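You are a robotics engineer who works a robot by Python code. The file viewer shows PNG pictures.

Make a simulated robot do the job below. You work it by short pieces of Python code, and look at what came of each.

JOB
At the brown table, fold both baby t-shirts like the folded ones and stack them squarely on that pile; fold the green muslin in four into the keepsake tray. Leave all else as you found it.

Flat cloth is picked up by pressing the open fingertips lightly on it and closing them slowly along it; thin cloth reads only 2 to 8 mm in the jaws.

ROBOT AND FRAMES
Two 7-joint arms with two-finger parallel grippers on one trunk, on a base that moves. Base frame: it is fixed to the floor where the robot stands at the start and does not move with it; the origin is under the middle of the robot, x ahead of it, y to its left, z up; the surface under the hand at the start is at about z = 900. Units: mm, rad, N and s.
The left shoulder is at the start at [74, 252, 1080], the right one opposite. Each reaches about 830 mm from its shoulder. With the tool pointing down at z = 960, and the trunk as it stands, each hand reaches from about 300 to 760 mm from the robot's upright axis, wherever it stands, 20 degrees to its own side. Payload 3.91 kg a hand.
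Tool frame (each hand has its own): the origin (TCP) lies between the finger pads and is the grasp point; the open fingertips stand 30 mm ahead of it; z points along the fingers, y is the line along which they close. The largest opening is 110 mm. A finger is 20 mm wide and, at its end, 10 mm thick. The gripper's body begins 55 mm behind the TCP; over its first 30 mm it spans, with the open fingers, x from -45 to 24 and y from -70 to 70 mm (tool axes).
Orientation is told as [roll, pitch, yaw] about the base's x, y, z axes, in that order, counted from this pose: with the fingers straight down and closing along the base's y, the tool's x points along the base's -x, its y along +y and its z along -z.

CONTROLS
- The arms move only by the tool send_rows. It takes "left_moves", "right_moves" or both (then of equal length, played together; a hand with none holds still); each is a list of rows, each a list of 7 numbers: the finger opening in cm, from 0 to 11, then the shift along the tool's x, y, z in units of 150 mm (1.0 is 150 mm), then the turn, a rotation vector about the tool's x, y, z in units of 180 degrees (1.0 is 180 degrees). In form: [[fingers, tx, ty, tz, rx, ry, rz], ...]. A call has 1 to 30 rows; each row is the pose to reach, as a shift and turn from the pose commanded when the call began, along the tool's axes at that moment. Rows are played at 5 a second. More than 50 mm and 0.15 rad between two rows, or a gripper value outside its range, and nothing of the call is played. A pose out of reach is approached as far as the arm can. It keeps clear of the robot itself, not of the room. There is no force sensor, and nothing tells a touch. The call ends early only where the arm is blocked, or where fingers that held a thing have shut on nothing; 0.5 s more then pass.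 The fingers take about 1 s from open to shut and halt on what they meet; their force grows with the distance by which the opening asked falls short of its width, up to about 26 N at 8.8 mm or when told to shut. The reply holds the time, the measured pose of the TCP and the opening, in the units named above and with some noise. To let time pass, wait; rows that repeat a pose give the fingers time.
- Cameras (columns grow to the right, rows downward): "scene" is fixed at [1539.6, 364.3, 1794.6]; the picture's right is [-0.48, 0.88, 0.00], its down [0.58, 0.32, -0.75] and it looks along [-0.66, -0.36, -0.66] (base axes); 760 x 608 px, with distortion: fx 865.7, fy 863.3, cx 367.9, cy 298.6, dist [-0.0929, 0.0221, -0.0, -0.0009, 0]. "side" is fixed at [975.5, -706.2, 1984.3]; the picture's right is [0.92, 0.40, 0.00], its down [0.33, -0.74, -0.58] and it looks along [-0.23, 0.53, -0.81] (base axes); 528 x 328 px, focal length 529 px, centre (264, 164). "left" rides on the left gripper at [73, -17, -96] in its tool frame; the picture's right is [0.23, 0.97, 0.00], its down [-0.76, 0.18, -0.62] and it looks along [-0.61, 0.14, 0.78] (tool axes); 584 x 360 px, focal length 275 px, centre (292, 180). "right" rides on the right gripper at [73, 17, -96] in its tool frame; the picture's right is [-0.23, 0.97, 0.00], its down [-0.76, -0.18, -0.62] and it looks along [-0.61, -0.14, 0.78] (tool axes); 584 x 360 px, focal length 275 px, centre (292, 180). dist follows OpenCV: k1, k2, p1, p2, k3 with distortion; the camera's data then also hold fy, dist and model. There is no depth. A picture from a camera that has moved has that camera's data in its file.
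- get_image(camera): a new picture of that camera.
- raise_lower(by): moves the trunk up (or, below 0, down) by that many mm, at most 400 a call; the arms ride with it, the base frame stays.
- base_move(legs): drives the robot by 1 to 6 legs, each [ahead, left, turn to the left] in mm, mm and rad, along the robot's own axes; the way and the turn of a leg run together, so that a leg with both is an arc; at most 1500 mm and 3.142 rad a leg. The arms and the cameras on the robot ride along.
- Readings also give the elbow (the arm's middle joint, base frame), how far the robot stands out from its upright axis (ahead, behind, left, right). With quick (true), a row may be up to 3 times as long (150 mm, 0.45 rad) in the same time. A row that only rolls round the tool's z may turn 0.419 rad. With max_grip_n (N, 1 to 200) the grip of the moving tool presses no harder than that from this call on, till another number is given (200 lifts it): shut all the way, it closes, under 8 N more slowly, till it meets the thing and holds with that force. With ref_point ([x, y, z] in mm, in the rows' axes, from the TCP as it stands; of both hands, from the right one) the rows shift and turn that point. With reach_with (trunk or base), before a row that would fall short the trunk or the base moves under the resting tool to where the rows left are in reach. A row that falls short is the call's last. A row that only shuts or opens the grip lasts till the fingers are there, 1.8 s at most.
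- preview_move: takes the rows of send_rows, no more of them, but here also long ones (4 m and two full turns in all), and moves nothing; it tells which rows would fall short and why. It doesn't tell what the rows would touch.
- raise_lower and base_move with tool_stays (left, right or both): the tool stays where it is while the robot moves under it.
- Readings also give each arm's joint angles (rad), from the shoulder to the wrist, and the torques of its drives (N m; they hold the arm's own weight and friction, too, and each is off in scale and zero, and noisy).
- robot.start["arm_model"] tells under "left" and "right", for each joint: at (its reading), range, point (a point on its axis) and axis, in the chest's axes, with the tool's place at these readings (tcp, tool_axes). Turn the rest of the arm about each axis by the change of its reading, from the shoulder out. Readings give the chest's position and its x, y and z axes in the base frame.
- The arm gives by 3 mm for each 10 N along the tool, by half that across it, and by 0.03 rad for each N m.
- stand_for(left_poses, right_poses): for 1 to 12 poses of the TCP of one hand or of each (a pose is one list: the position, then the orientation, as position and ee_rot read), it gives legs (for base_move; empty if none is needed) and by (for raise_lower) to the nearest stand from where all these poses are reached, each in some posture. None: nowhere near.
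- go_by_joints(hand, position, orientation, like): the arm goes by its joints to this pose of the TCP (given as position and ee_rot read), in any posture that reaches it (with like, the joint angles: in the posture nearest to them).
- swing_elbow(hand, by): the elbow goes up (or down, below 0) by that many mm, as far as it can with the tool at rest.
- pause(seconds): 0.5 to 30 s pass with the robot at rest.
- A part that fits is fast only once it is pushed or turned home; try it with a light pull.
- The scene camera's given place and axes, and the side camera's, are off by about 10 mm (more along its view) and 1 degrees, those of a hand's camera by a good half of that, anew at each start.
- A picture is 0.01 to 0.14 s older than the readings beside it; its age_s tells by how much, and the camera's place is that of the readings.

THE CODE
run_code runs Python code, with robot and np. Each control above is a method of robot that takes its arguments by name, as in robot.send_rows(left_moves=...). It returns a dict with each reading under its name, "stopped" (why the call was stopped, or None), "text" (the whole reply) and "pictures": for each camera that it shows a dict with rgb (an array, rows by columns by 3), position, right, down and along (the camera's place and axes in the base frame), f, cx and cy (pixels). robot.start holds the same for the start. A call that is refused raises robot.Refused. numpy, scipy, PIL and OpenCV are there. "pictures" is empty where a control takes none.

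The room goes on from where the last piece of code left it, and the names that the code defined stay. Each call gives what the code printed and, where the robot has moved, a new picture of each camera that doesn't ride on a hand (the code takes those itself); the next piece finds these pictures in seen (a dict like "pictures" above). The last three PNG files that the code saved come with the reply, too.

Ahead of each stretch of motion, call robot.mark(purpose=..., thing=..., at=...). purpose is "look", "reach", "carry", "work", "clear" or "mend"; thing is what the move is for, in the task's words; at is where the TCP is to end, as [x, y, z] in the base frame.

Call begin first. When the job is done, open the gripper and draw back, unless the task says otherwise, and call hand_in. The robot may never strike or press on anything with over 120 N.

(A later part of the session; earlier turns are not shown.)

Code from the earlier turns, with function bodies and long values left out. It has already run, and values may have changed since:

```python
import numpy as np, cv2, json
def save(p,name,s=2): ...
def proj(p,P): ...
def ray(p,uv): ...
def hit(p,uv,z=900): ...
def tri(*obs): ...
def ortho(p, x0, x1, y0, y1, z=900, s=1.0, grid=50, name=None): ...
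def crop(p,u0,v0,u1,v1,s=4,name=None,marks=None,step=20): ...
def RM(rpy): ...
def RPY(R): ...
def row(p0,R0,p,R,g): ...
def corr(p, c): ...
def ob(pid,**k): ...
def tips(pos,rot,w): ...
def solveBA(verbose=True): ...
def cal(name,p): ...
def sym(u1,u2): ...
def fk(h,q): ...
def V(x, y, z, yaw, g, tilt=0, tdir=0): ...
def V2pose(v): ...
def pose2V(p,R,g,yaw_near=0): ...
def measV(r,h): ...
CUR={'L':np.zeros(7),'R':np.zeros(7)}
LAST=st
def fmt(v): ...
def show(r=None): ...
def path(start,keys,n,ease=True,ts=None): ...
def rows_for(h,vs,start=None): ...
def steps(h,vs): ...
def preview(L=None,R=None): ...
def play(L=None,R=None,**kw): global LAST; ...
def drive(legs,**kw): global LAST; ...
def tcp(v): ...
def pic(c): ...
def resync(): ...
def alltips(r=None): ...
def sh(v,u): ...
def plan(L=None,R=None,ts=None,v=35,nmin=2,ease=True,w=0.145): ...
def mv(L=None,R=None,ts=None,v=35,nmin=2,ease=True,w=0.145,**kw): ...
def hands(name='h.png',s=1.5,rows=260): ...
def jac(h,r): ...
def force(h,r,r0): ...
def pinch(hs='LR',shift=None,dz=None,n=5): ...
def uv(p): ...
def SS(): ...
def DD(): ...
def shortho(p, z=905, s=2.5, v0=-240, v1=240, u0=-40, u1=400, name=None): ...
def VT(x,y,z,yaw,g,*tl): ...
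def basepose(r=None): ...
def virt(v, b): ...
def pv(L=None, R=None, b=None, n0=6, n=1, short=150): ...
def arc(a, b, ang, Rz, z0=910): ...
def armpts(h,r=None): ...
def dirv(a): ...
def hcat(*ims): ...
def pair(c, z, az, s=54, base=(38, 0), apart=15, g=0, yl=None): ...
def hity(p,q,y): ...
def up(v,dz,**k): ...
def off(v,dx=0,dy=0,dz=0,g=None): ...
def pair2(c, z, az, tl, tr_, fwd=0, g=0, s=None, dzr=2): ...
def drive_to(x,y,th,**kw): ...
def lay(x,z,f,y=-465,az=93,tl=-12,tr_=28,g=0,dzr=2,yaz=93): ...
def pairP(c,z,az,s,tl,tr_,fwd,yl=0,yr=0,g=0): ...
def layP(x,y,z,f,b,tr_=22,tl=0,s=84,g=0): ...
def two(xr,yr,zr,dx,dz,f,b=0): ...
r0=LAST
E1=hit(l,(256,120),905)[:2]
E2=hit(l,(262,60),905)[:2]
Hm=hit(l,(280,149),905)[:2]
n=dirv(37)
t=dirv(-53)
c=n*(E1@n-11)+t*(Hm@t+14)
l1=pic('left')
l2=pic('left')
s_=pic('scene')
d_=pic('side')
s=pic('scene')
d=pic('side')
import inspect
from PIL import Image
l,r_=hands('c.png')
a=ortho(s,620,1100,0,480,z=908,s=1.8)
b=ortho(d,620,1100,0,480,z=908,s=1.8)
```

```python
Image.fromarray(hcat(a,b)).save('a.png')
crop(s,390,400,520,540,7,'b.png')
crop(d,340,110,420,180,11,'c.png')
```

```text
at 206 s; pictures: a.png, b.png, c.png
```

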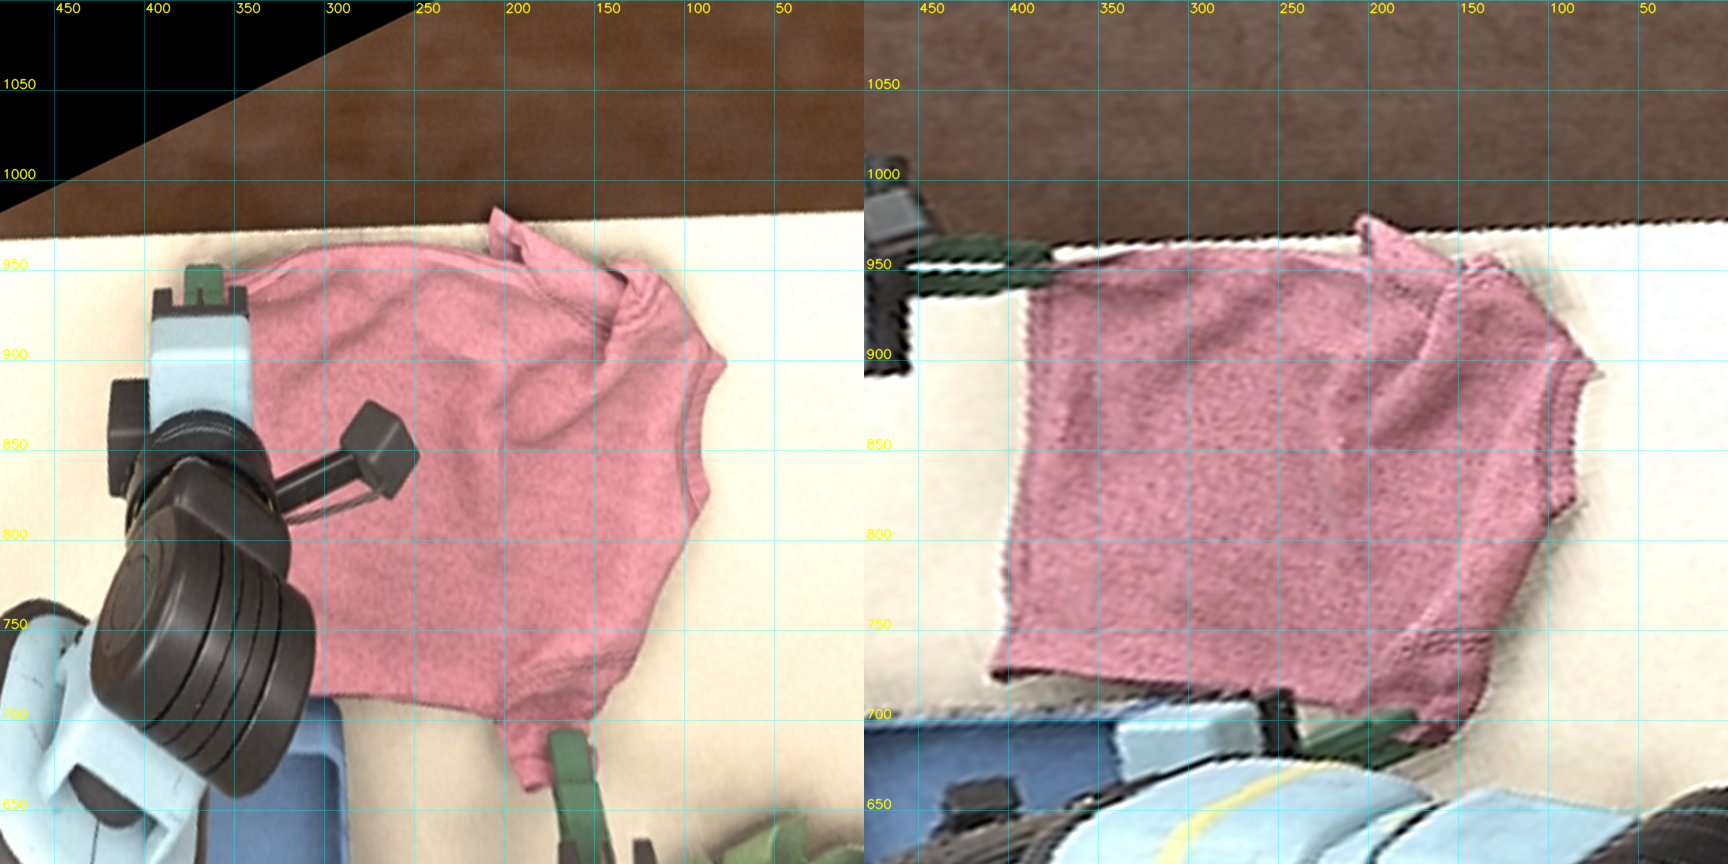

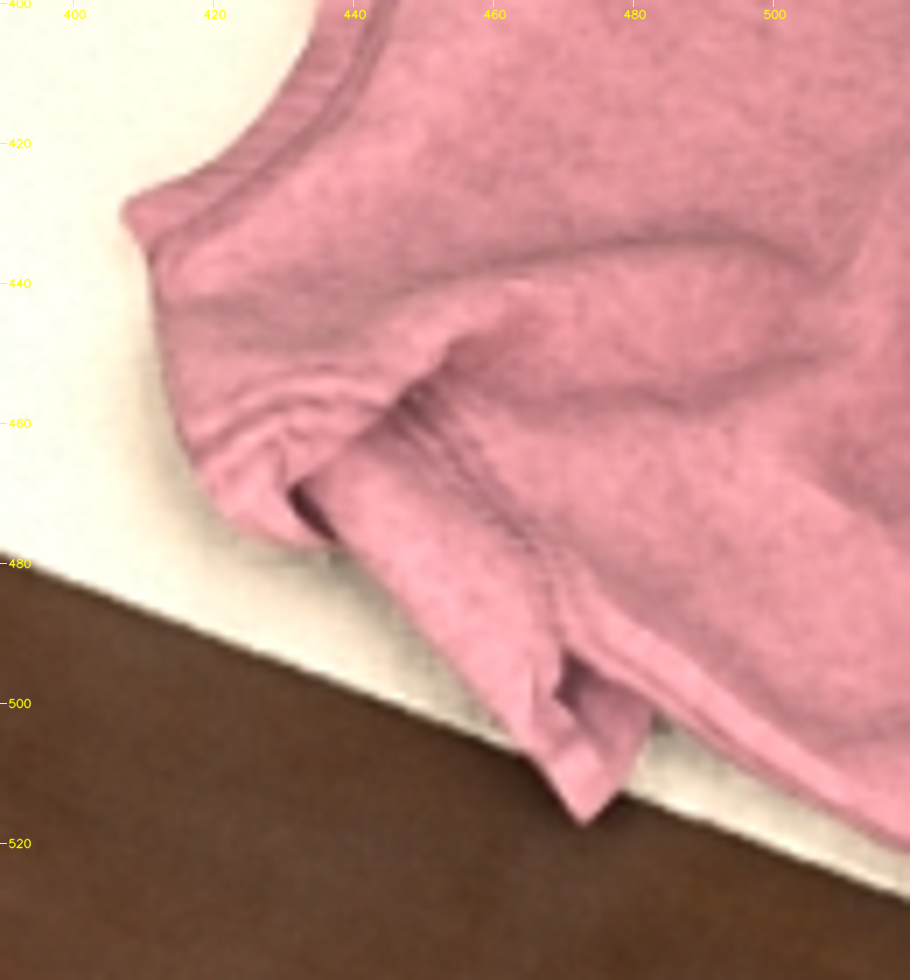

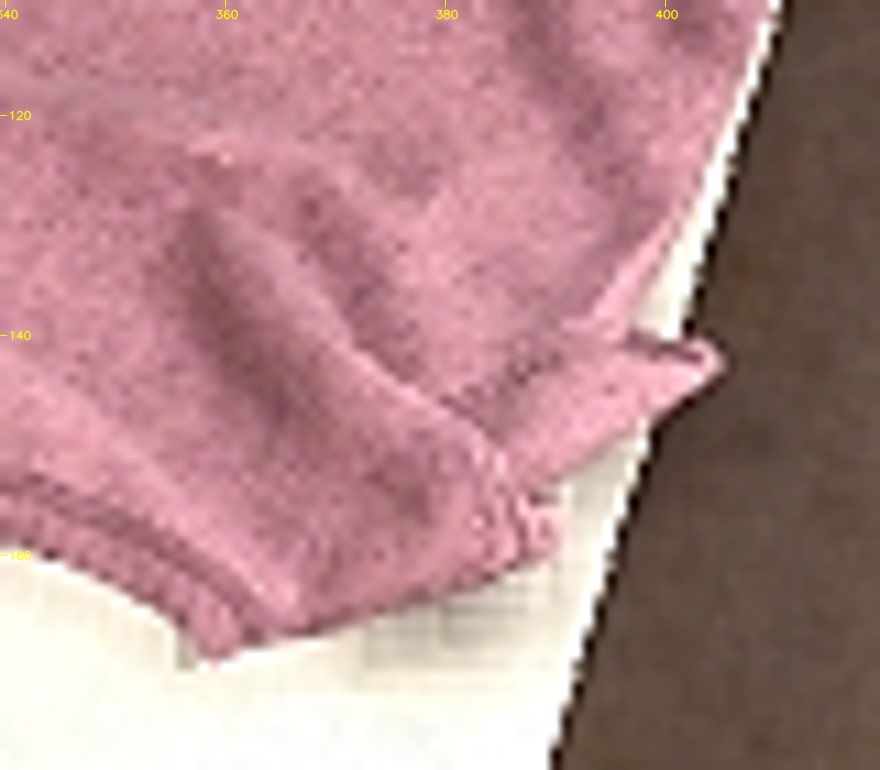

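```python
print(tri((s,(472.8,517)),(d,(405,142.3))))
print(tri((s,(469,492)),(d,(394,139))))
print(tri((s,(446,456)),(d,(380,146))))
print(tri((s,(407,430)),(d,(359.3,169.3))))
print(hit(s,(483,502),903))
for yaw,t,td in [(-35,0,0),(-35,10,20),(-35,15,20),(-35,20,-10)]:
    print(yaw,t,td,pv(None,[V(972,195,940,yaw,28,t,td),V(972,195,904,yaw,28,t,td)]))
for b in [(314,260,0),(314,280,0)]:
    print(b,pv(None,[V(972,195,940,-35,28),V(972,195,904,-35,28)],b=b))
print(robot.start['arm_model']['right'])
```

```text
(array([980.9, 205. , 904.1]), [1.4, 1.4])
(array([954.8, 190.7, 917. ]), [4.5, 4.5])
(array([927.7, 146. , 929.1]), [2.9, 2.9])
(array([898. ,  76.1, 905.7]), [0.3, 0.3])
[956.03585291 207.1639133  903.        ]
-35 0 0 right hand would fall short: row 6, 7 (row 6: the arm is stretched; short by 12.0 mm and 0.035 rad; no clear posture reaches the last pose from here; 
-35 10 20 every row is in reach
-35 15 20 every row is in reach
-35 20 -10 every row is in reach
(314, 260, 0) every row is in reach
(314, 280, 0) every row is in reach
{'at': [2.718, 0.69743, -1.49941, 1.90293, -0.9636, 1.82719, -1.83836], 'range': [[-1.15192, 2.96706], [-0.40143, 2.56563], [-2.56563, 2.56563], [0.03491, 2.51327], [-2.86234, 2.86234], [-2.00713, 2.00713], [-3.00197, 3.00197]], 'point': [[20.0, -182.0, 0.0], [20.0, -252.0, 0.0], [51.5, -316.1, 69.8], [130.8, -442.8, 251.0], [150.0, -361.9, 311.4], [167.7, -167.2, 384.9], [196.1, -166.9, 337.8]], 'axis': [[0.0, -1.0, 0.0], [0.9116, 0.0, -0.411], [0.3151, -0.6422, 0.6988], [-0.9281, -0.0547, 0.3682], [0.0847, 0.9322, 0.3519], [-0.8273, 0.2626, -0.4966], [0.5157, 0.0045, -0.8567]], 'slides': [False, False, False, False, False, False, False], 'tcp': [265.7, -166.3, 222.1], 'tool_axes': [[-0.8567, -0.0018, -0.5158], [-0.0038, 1.0, 0.0029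], [0.5157, 0.0045, -0.8567]]}
at 206 s; pictures: scene, side
```

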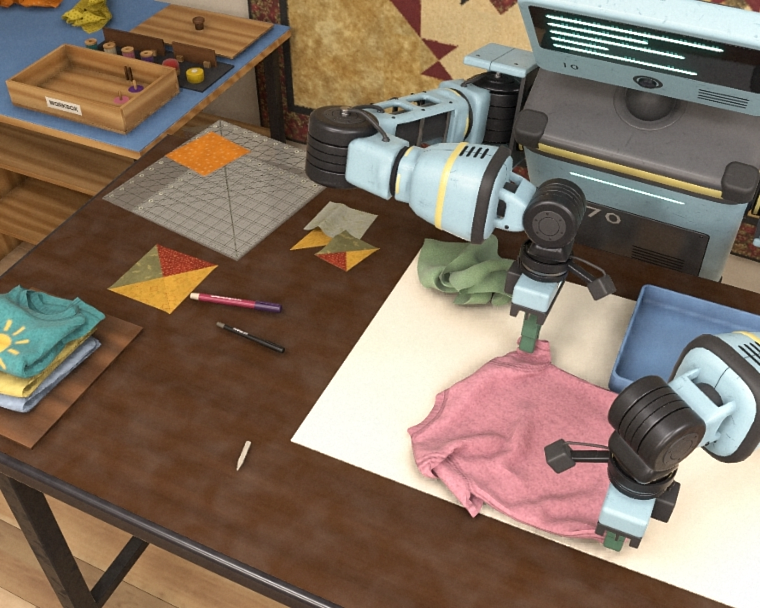

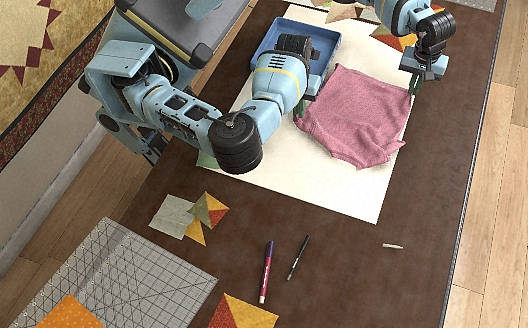

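```python
def handsph(h,v):
    p,R=V2pose(v); sg=-1 if h=='L' else 1
    pts=[((0,0,z),14) for z in (20,0,-20,-40)]
    pts+=[((x,y,-72),20) for x in (-27,6) for y in (-52,-26,0,26,52)]
    pts+=[((x,y,-105),24) for x in (-25,4) for y in (-42,0,42)]
    pts+=[((0,0,z),48) for z in (-135,-160)]+[((0,0,-190),58)]
    pts+=[((84,sg*19,-108),26),((60,sg*12,-125),14)]
    return np.array([p+R@np.array(a,float) for a,_ in pts]),np.array([r for _,r in pts])
def clear(vl,vr):
    A,ra=handsph('L',vl);B,rb=handsph('R',vr)
    return float((np.linalg.norm(A[:,None]-B[None],axis=2)-ra[:,None]-rb[None]).min().round(0))
def clears(Lp,Rp):
    n=len(Lp if Lp is not None else Rp)
    return [clear(Lp[i] if Lp is not None else CUR['L'],Rp[i] if Rp is not None else CUR['R']) for i in range(n)]
tgt=V(972,195,904,-35,28,12,-10)
for t in (0,10,20,25): print(t,clear(V(960,372,925,92,0,t,-88),tgt))
Rk=[V(696,168,912,-88,0,7,2),V(694,168,912,-88,26,5,2),V(688,168,945,-88,28,3,2),V(760,170,985,-75,28,5,0),V(900,185,985,-48,28,10,-8),V(968,193,955,-35,28,12,-10)]
L0=CUR['L'].copy()
Lk=[L0,L0,L0,V(961,372,927,92,0,7,-88),V(965,372,924,92,0,17,-88),V(966,372,922,92,0,20,-88)]
Lp,Rp=plan(Lk,Rk,ts=[0,1.2,3.5,5.5,8,12,15],v=42)
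print(len(Lp),clears(Lp,Rp)); print(preview(Lp,Rp))
```

```text
0 10.0
10 37.0
20 64.0
25 78.0
17 [192.0, 194.0, 194.0, 192.0, 191.0, 194.0, 197.0, 187.0, 170.0, 143.0, 116.0, 94.0, 78.0, 67.0, 61.0, 57.0, 56.0]
L max step [3.004 0.065]
R max step [41.101  0.139]
every row is in reach
True
at 206 s; pictures: scene, side
```

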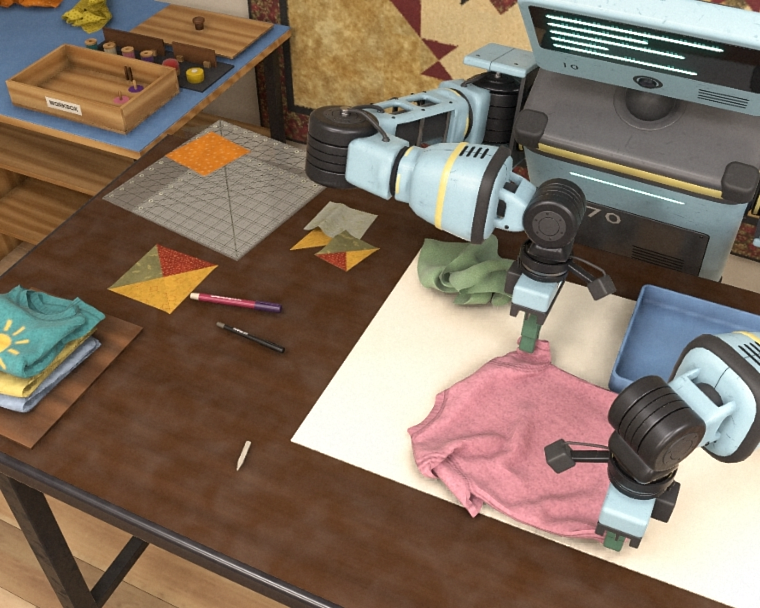

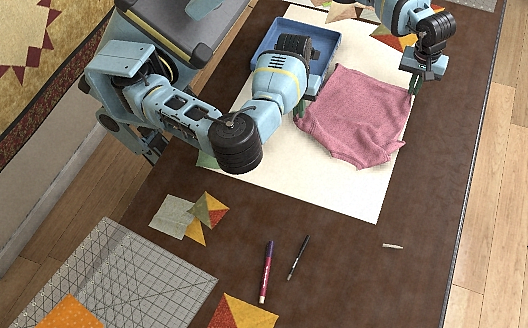

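```python
Lk[-1]=V(962,372,922,92,0,20,-88);Lk[-2]=V(961,372,924,92,0,17,-88);Lk[-3]=V(959,372,927,92,0,7,-88)
Lp,Rp=plan(Lk,Rk,ts=[0,1.5,4.5,7,9.5,13.5,17],v=42)
robot.mark(purpose='reach',thing='far sleeve of the pink t-shirt',at=tcp(Rk[-1]))
play(Lp,Rp); show()
l,r_=hands('c.png',rows=300)
s=pic('scene'); d=pic('side')
Image.fromarray(hcat(ortho(s,620,1100,0,480,z=908,s=1.8),ortho(d,620,1100,0,480,z=908,s=1.8))).save('a.png')
ortho(r_,900,1040,120,280,z=906,s=6,grid=20,name='b.png');
```

```text
t 210.1 stopped None base [289.5, 215.4, -0.0] chest [344.7, 218.7, 1090.2]
  L tip(961.8,372.5,920.9) yaw 92.1 tilt 20.0@-89 g 2.7 err [-0.2  0.5 -1.1] q [2.09, 0.38, -1.31, 0.91, -1.44, 1.57, -1.0] tq [23.41, -0.8, 6.81, 2.01, 0.12, 0.01, 0.01]
  R tip(967.3,194.3,959.4) yaw -34.5 tilt 12.6@-8 g 28.3 err [-0.7  1.3  4.4] q [2.29, -0.0, -1.59, 0.81, -1.61, 1.55, -1.73] tq [21.57, 2.02, 6.67, -0.45, -0.04, -0.18, 0.04]
at 210 s; pictures: scene, side, c.png, a.png, b.png
```

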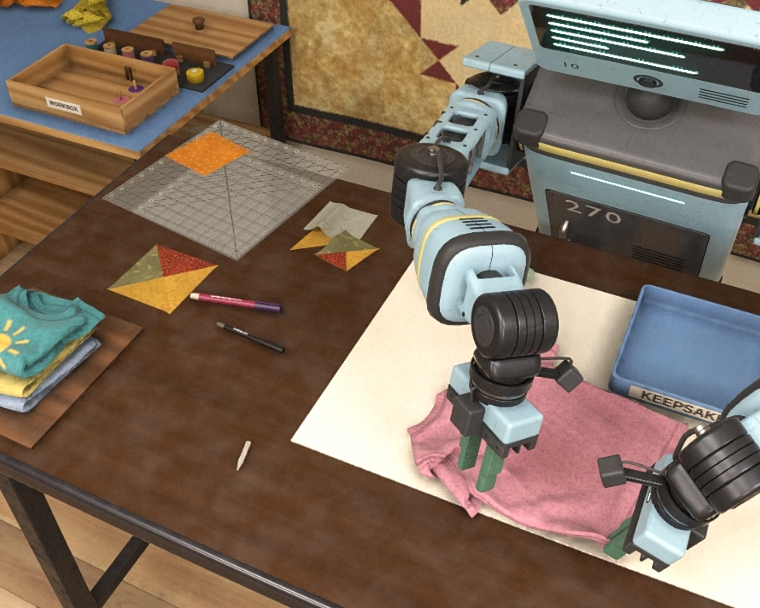

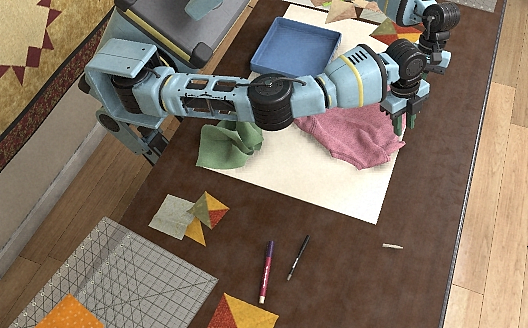

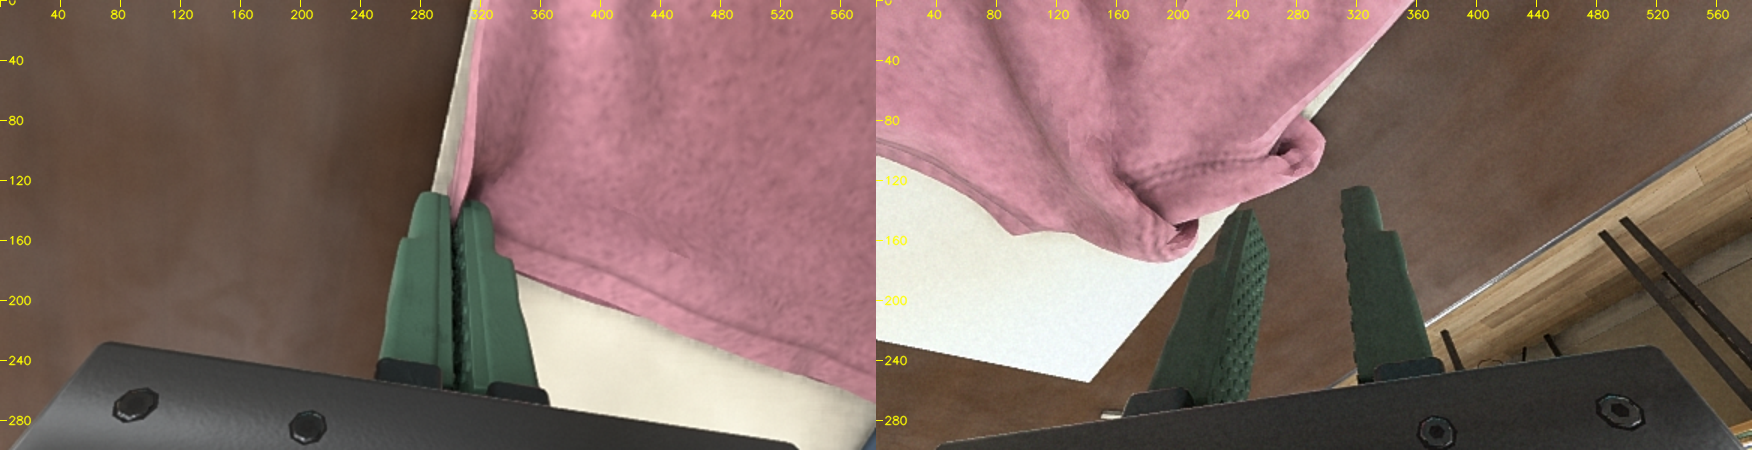

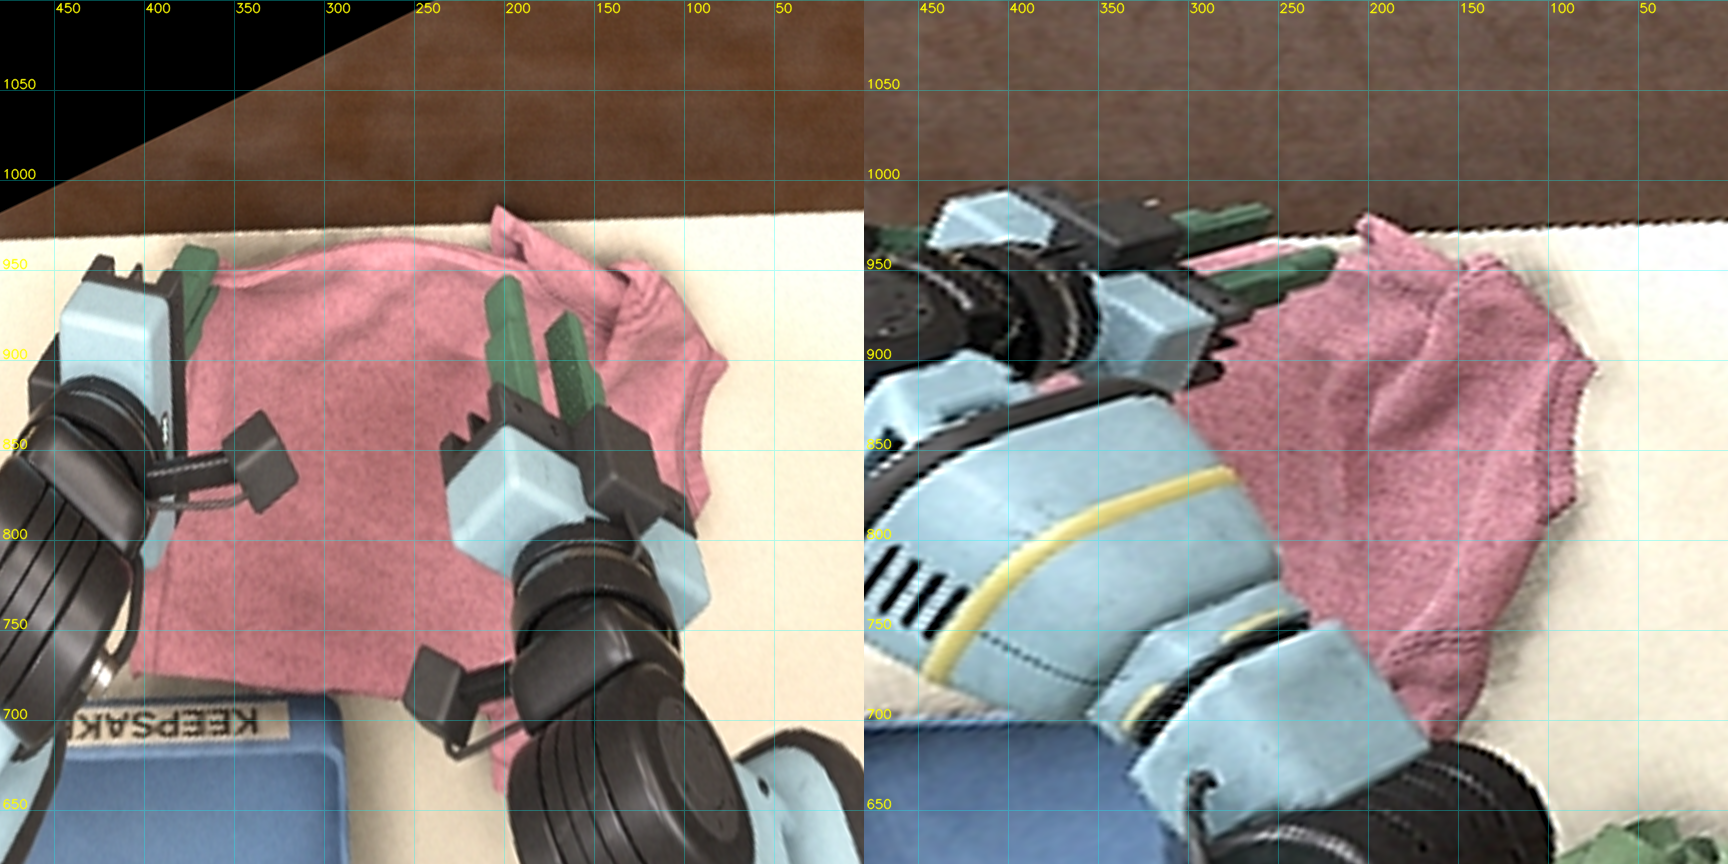

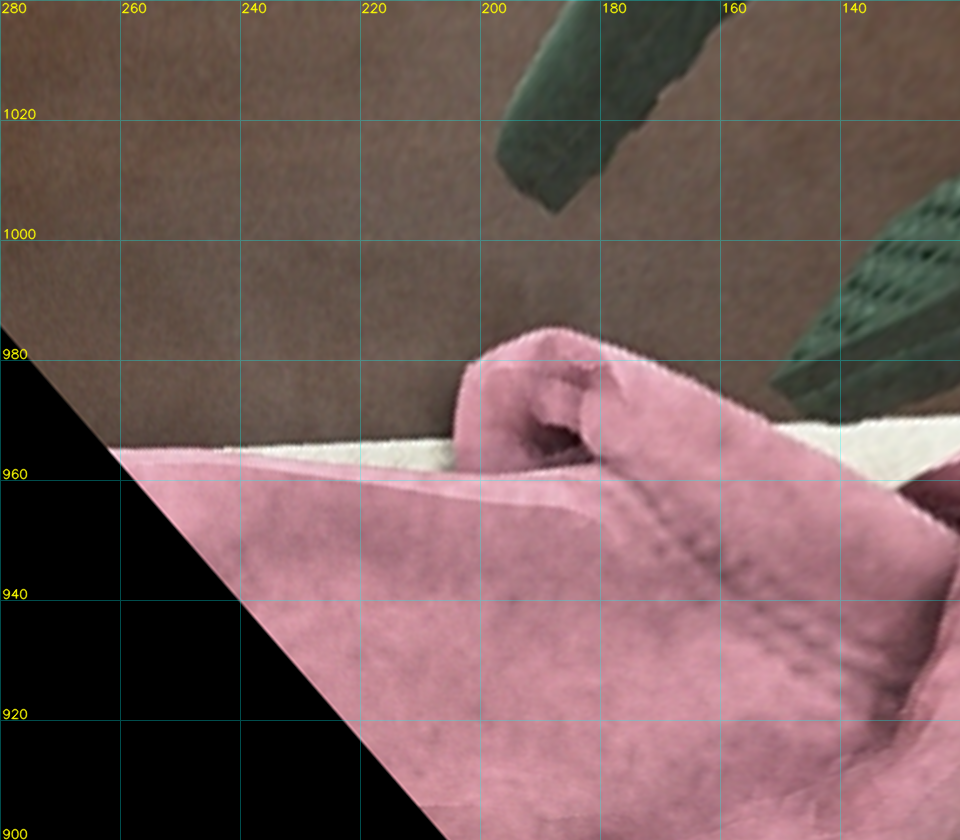

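```python
resync(); r0=LAST
tgt=V(974,195,902,-30,25,12,-25)
Lp,Rp=plan(None,[V(975,197,925,-30,25,12,-22),tgt],v=14)
if preview(None,Rp):
    robot.mark(purpose='reach',thing='far sleeve of the pink t-shirt',at=tcp(tgt))
    play(None,Rp); show(); print(force('R',LAST,r0))
    l,r_=hands('c.png',rows=300)
    s=pic('scene'); crop(s,410,420,530,550,6,'b.png');
```

```text
R max step [11.87   0.038]
every row is in reach
t 211.8 stopped None base [289.4, 215.4, -0.0] chest [344.2, 218.9, 1090.3]
  L tip(961.3,372.7,921.1) yaw 92.1 tilt 20.0@-89 g 2.7 err [-0.5  0.2  0.2] q [2.09, 0.38, -1.31, 0.91, -1.44, 1.57, -1.0] tq [23.03, -0.6, 7.15, 0.97, 0.19, 0.01, -0.06]
  R tip(975.0,196.1,905.2) yaw -29.7 tilt 12.8@-22 g 25.2 err [1.  1.1 3.2] q [2.21, -0.07, -1.65, 0.71, -1.65, 1.5, -1.84] tq [17.14, 1.2, 5.08, -1.11, 0.17, 0.1, 0.02]
[-1.3 -0.6  7.7]
at 212 s; pictures: scene, side, c.png, b.png
```

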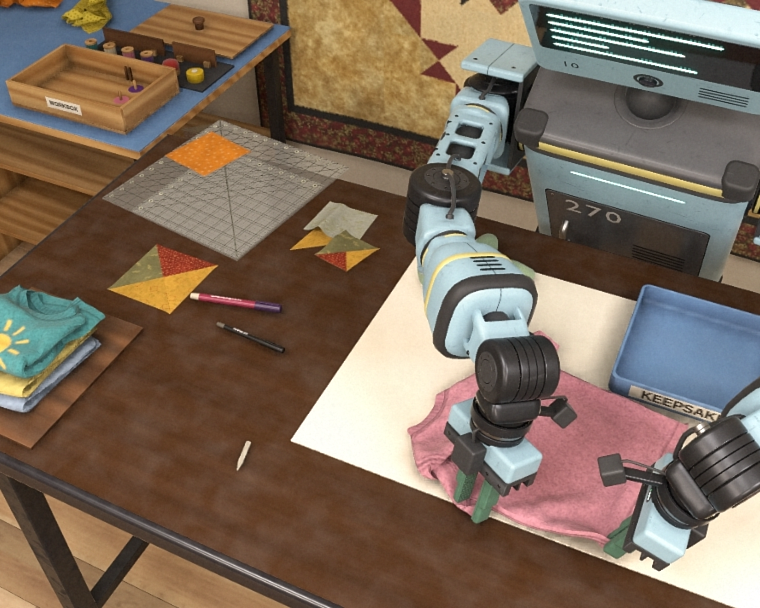

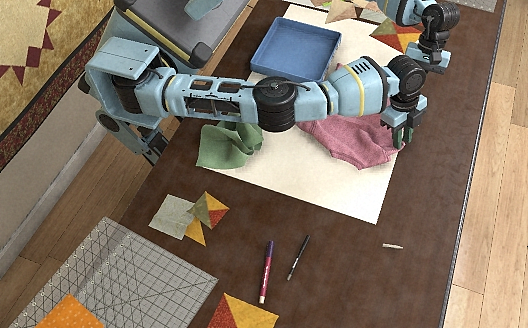

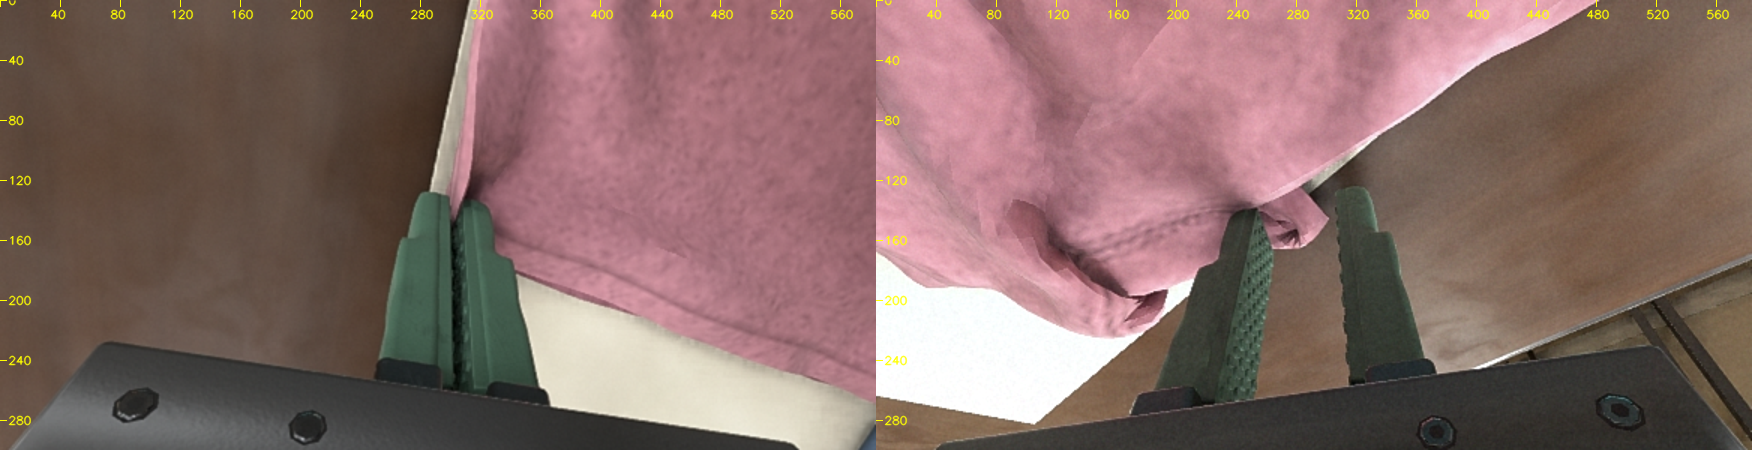

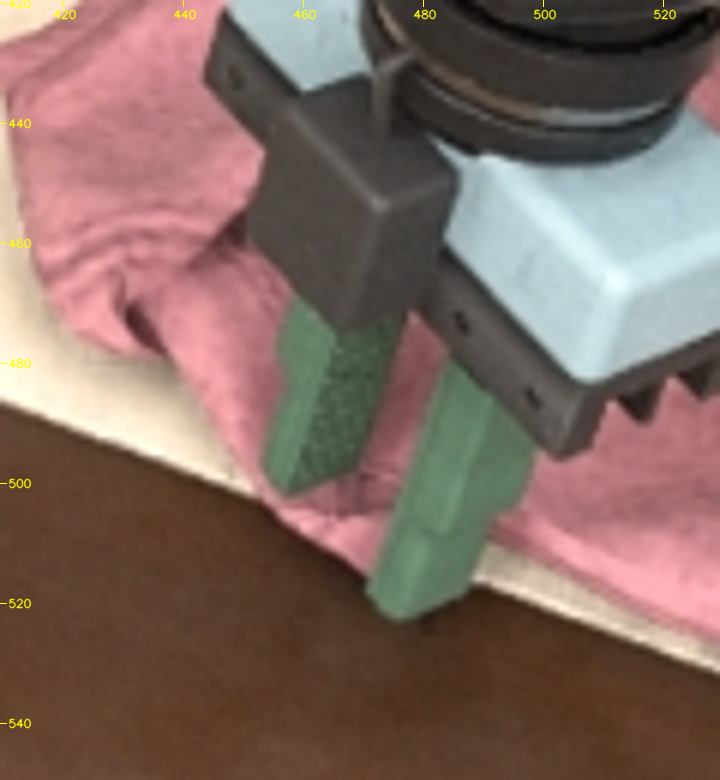

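```python
pinch('R',shift={'R':5*dirv(240)}); show()
Rk=[V(976,190,930,-35,0,14,-15),V(992,184,965,-48,0,20,0),V(1012,176,985,-58,0,25,8)]
Lk=[V(963,372,930,92,0,20,-88),V(972,372,945,92,0,20,-88),V(985,372,955,92,0,20,-88)]
Lp,Rp=plan(Lk,Rk,ts=[0,1,2.2,3.4],v=20)
print(clears(Lp,Rp))
if LAST['right_opening' if 'right_opening' in LAST else 't'] and measV(LAST,'R')[6]>1.5 and preview(Lp,Rp):
    robot.mark(purpose='work',thing='pull out the far sleeve of the pink t-shirt',at=tcp(Rk[-1]))
    play(Lp,Rp); show()
l,r_=hands('c.png',rows=300)
s=pic('scene'); d=pic('side')
Image.fromarray(hcat(crop(s,390,380,640,590,3.6),crop(d,290,50,430,190,5.4))).save('a.png')
```

```text
t 214.2 stopped None base [289.5, 215.4, -0.0] chest [344.3, 218.9, 1090.2]
  L tip(961.3,372.6,921.0) yaw 92.1 tilt 20.0@-89 g 2.7 err [-0.5  0.1  0.1] q [2.09, 0.38, -1.31, 0.91, -1.44, 1.57, -1.0] tq [23.74, -1.19, 7.17, 1.81, 0.11, 0.09, -0.06]
  R tip(972.8,191.9,905.1) yaw -29.6 tilt 12.9@-21 g 3.4 err [1.3 1.2 3.1] q [2.21, -0.04, -1.65, 0.75, -1.65, 1.5, -1.82] tq [17.27, 1.47, 5.27, -1.09, 0.16, 0.14, -0.02]
[60.0, 60.0, 61.0, 68.0, 69.0, 68.0, 68.0, 69.0]
L max step [7.976 0.   ]
R max step [17.287  0.123]
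every row is in reach
t 216.3 stopped None base [289.4, 215.4, -0.0] chest [344.7, 218.9, 1090.2]
  L tip(984.5,372.1,954.1) yaw 92.1 tilt 19.9@-89 g 2.7 err [-0.5  0.1 -0.9] q [2.17, 0.26, -1.31, 0.63, -1.44, 1.64, -1.13] tq [24.34, -0.24, 5.36, 1.86, 0.13, -0.04, 0.01]
  R tip(1012.1,177.0,985.8) yaw -57.4 tilt 26.1@8 g 3.2 err [0.1 1.  0.8] q [2.3, 0.12, -1.57, 0.95, -1.72, 1.34, -1.29] tq [21.45, 1.91, 7.44, -0.78, -0.12, -0.29, 0.1]
at 217 s; pictures: scene, side, c.png, a.png
```

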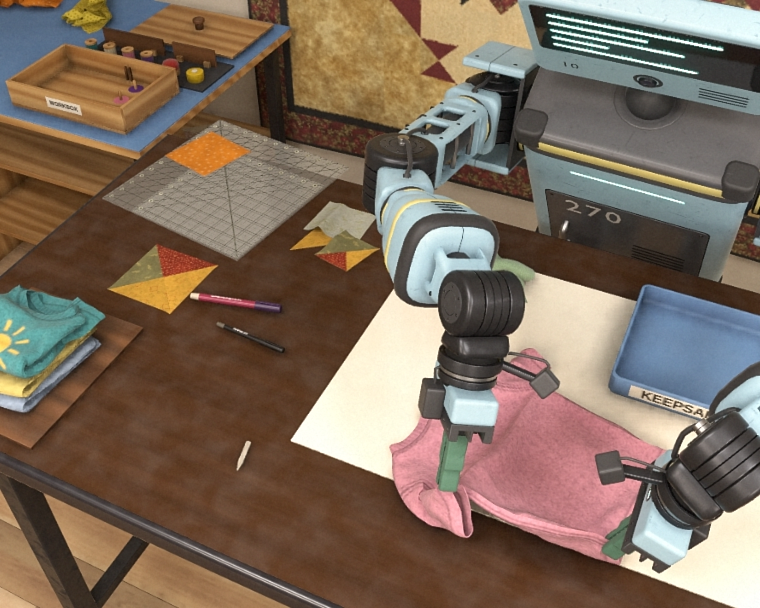

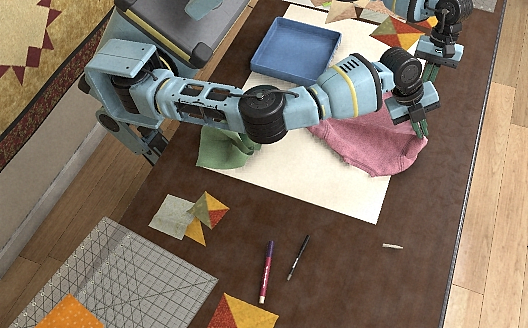

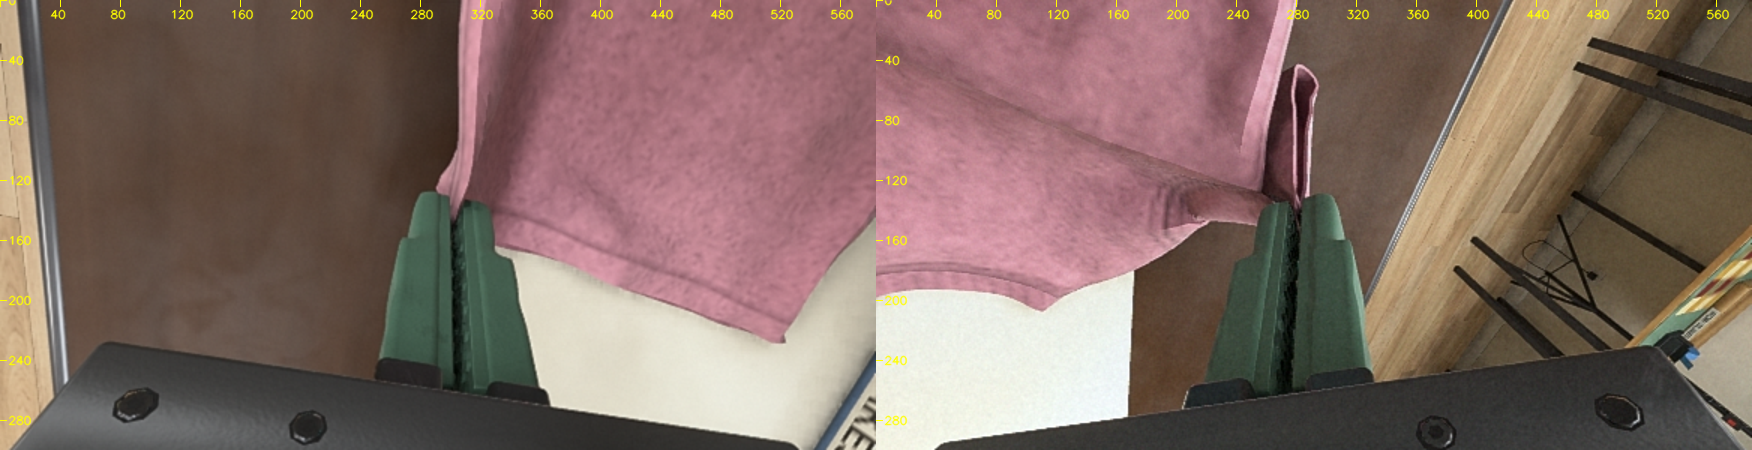

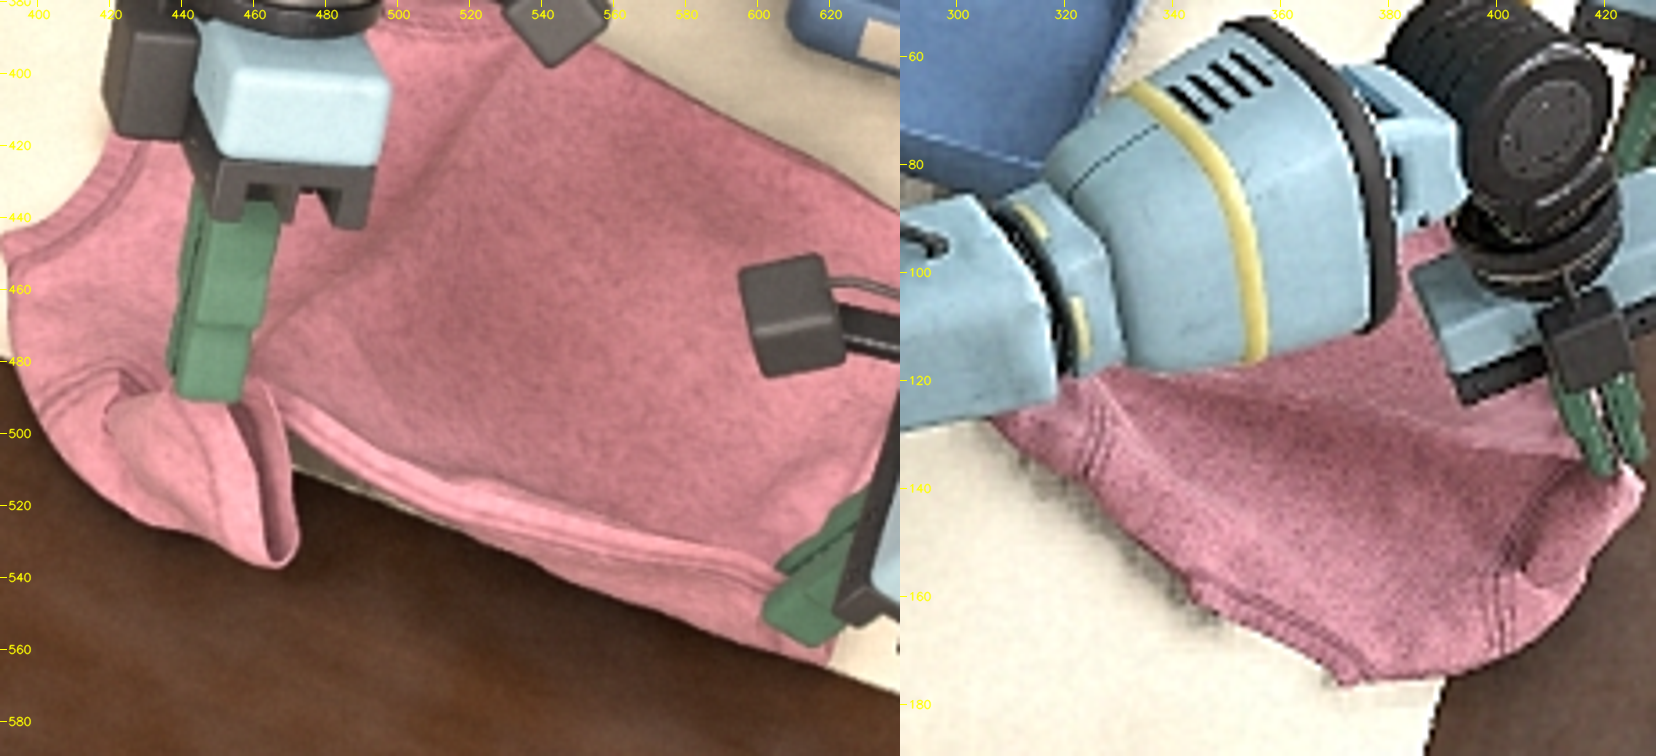

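```python
print('D',tri((s,(467,537)),(r_,(284,44))))
print('collar far',tri((s,(389,445)),(d,(371,176)),(r_,(112,207))))
print('collar near',hit(d,(343.5,159.5),906))
print('shoulder far',tri((s,(401,497)),(d,(402,171))))
print('near hem',hit(l,(522,228),906))
Image.fromarray(hcat(ortho(s,660,1100,0,480,z=908,s=1.8),ortho(d,660,1100,0,480,z=908,s=1.8))).save('a.png')
ortho(l,700,1050,150,480,z=906,s=2.5,name='b.png');
```

```text
D (array([1024.5,  213. ,  926.4]), [0.1, 0.1])
collar far (array([931.1,  66.3, 908. ]), [1.4, 0.9, 0.8])
collar near [852.15591648  89.00880293 906.        ]
shoulder far (array([996.1, 114.6, 905. ]), [0.2, 0.2])
near hem [773.27078635 403.85078906 906.        ]
at 217 s; pictures: a.png, b.png
```

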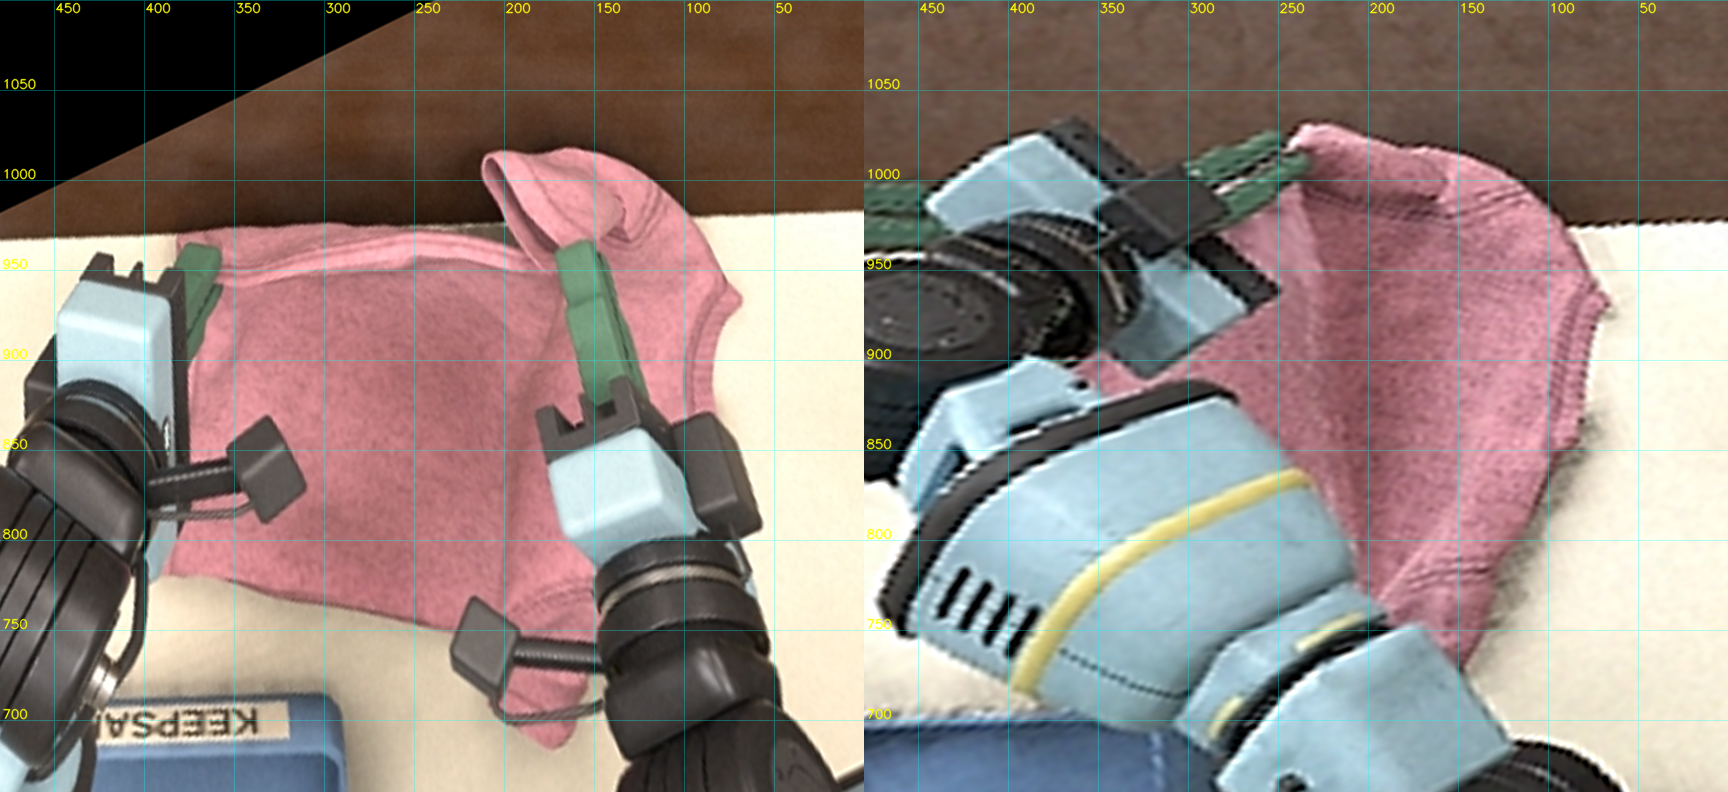

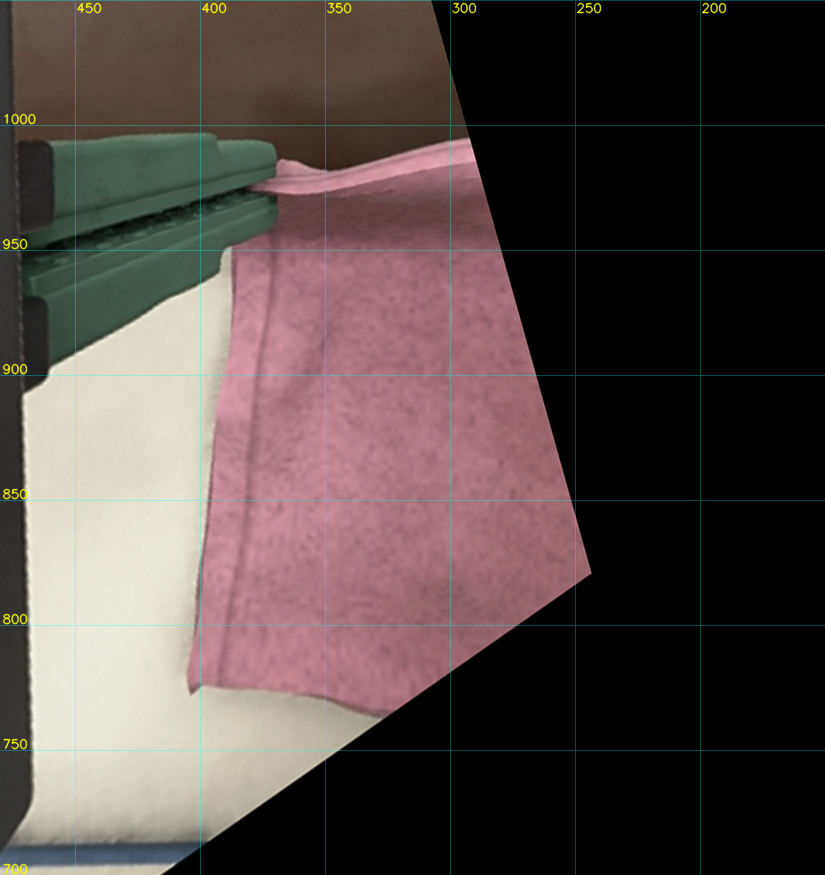

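```python
Lk=[V(966,374,954,92,0,20,-88),V(942,376,944,92,0,20,-88),V(925,378,928,92,0,20,-88)]
Rk=[V(968,184,992,-60,0,20,5),V(920,192,972,-62,0,14,0),V(888,196,938,-62,0,10,0)]
Lp,Rp=plan(Lk,Rk,ts=[0,1,2,3],v=20)
print(clears(Lp,Rp))
if preview(Lp,Rp):
    robot.mark(purpose='work',thing='fold in the far side of the pink t-shirt',at=tcp(Rk[-1]))
    play(Lp,Rp); show()
l,r_=hands('c.png',rows=300)
s=pic('scene'); d=pic('side')
Image.fromarray(hcat(crop(s,380,350,640,580,3.6),crop(d,290,50,430,190,5.4))).save('a.png')
Image.fromarray(hcat(ortho(s,660,1100,0,480,z=912,s=1.8),ortho(d,660,1100,0,480,z=912,s=1.8))).save('b.png')
```

```text
[68.0, 68.0, 68.0, 69.0, 68.0, 68.0, 69.0, 70.0, 72.0, 73.0]
L max step [10.285  0.   ]
R max step [19.463  0.045]
every row is in reach
t 219.3 stopped None base [289.5, 215.4, -0.0] chest [344.7, 218.7, 1090.0]
  L tip(924.3,377.5,928.5) yaw 92.1 tilt 20.1@-90 g 2.7 err [-0.7 -0.5  0.5] q [2.06, 0.52, -1.29, 1.18, -1.43, 1.57, -0.86] tq [22.42, -1.57, 7.86, 1.11, 0.07, -0.02, -0.1]
  R tip(888.4,196.7,936.2) yaw -61.7 tilt 10.8@2 g 2.2 err [ 0.4  0.7 -1.8] q [2.28, 0.2, -1.6, 1.33, -1.58, 1.53, -0.94] tq [18.61, 1.85, 8.49, -0.94, -0.07, -0.11, 0.11]
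at 219 s; pictures: scene, side, c.png, a.png, b.png
```

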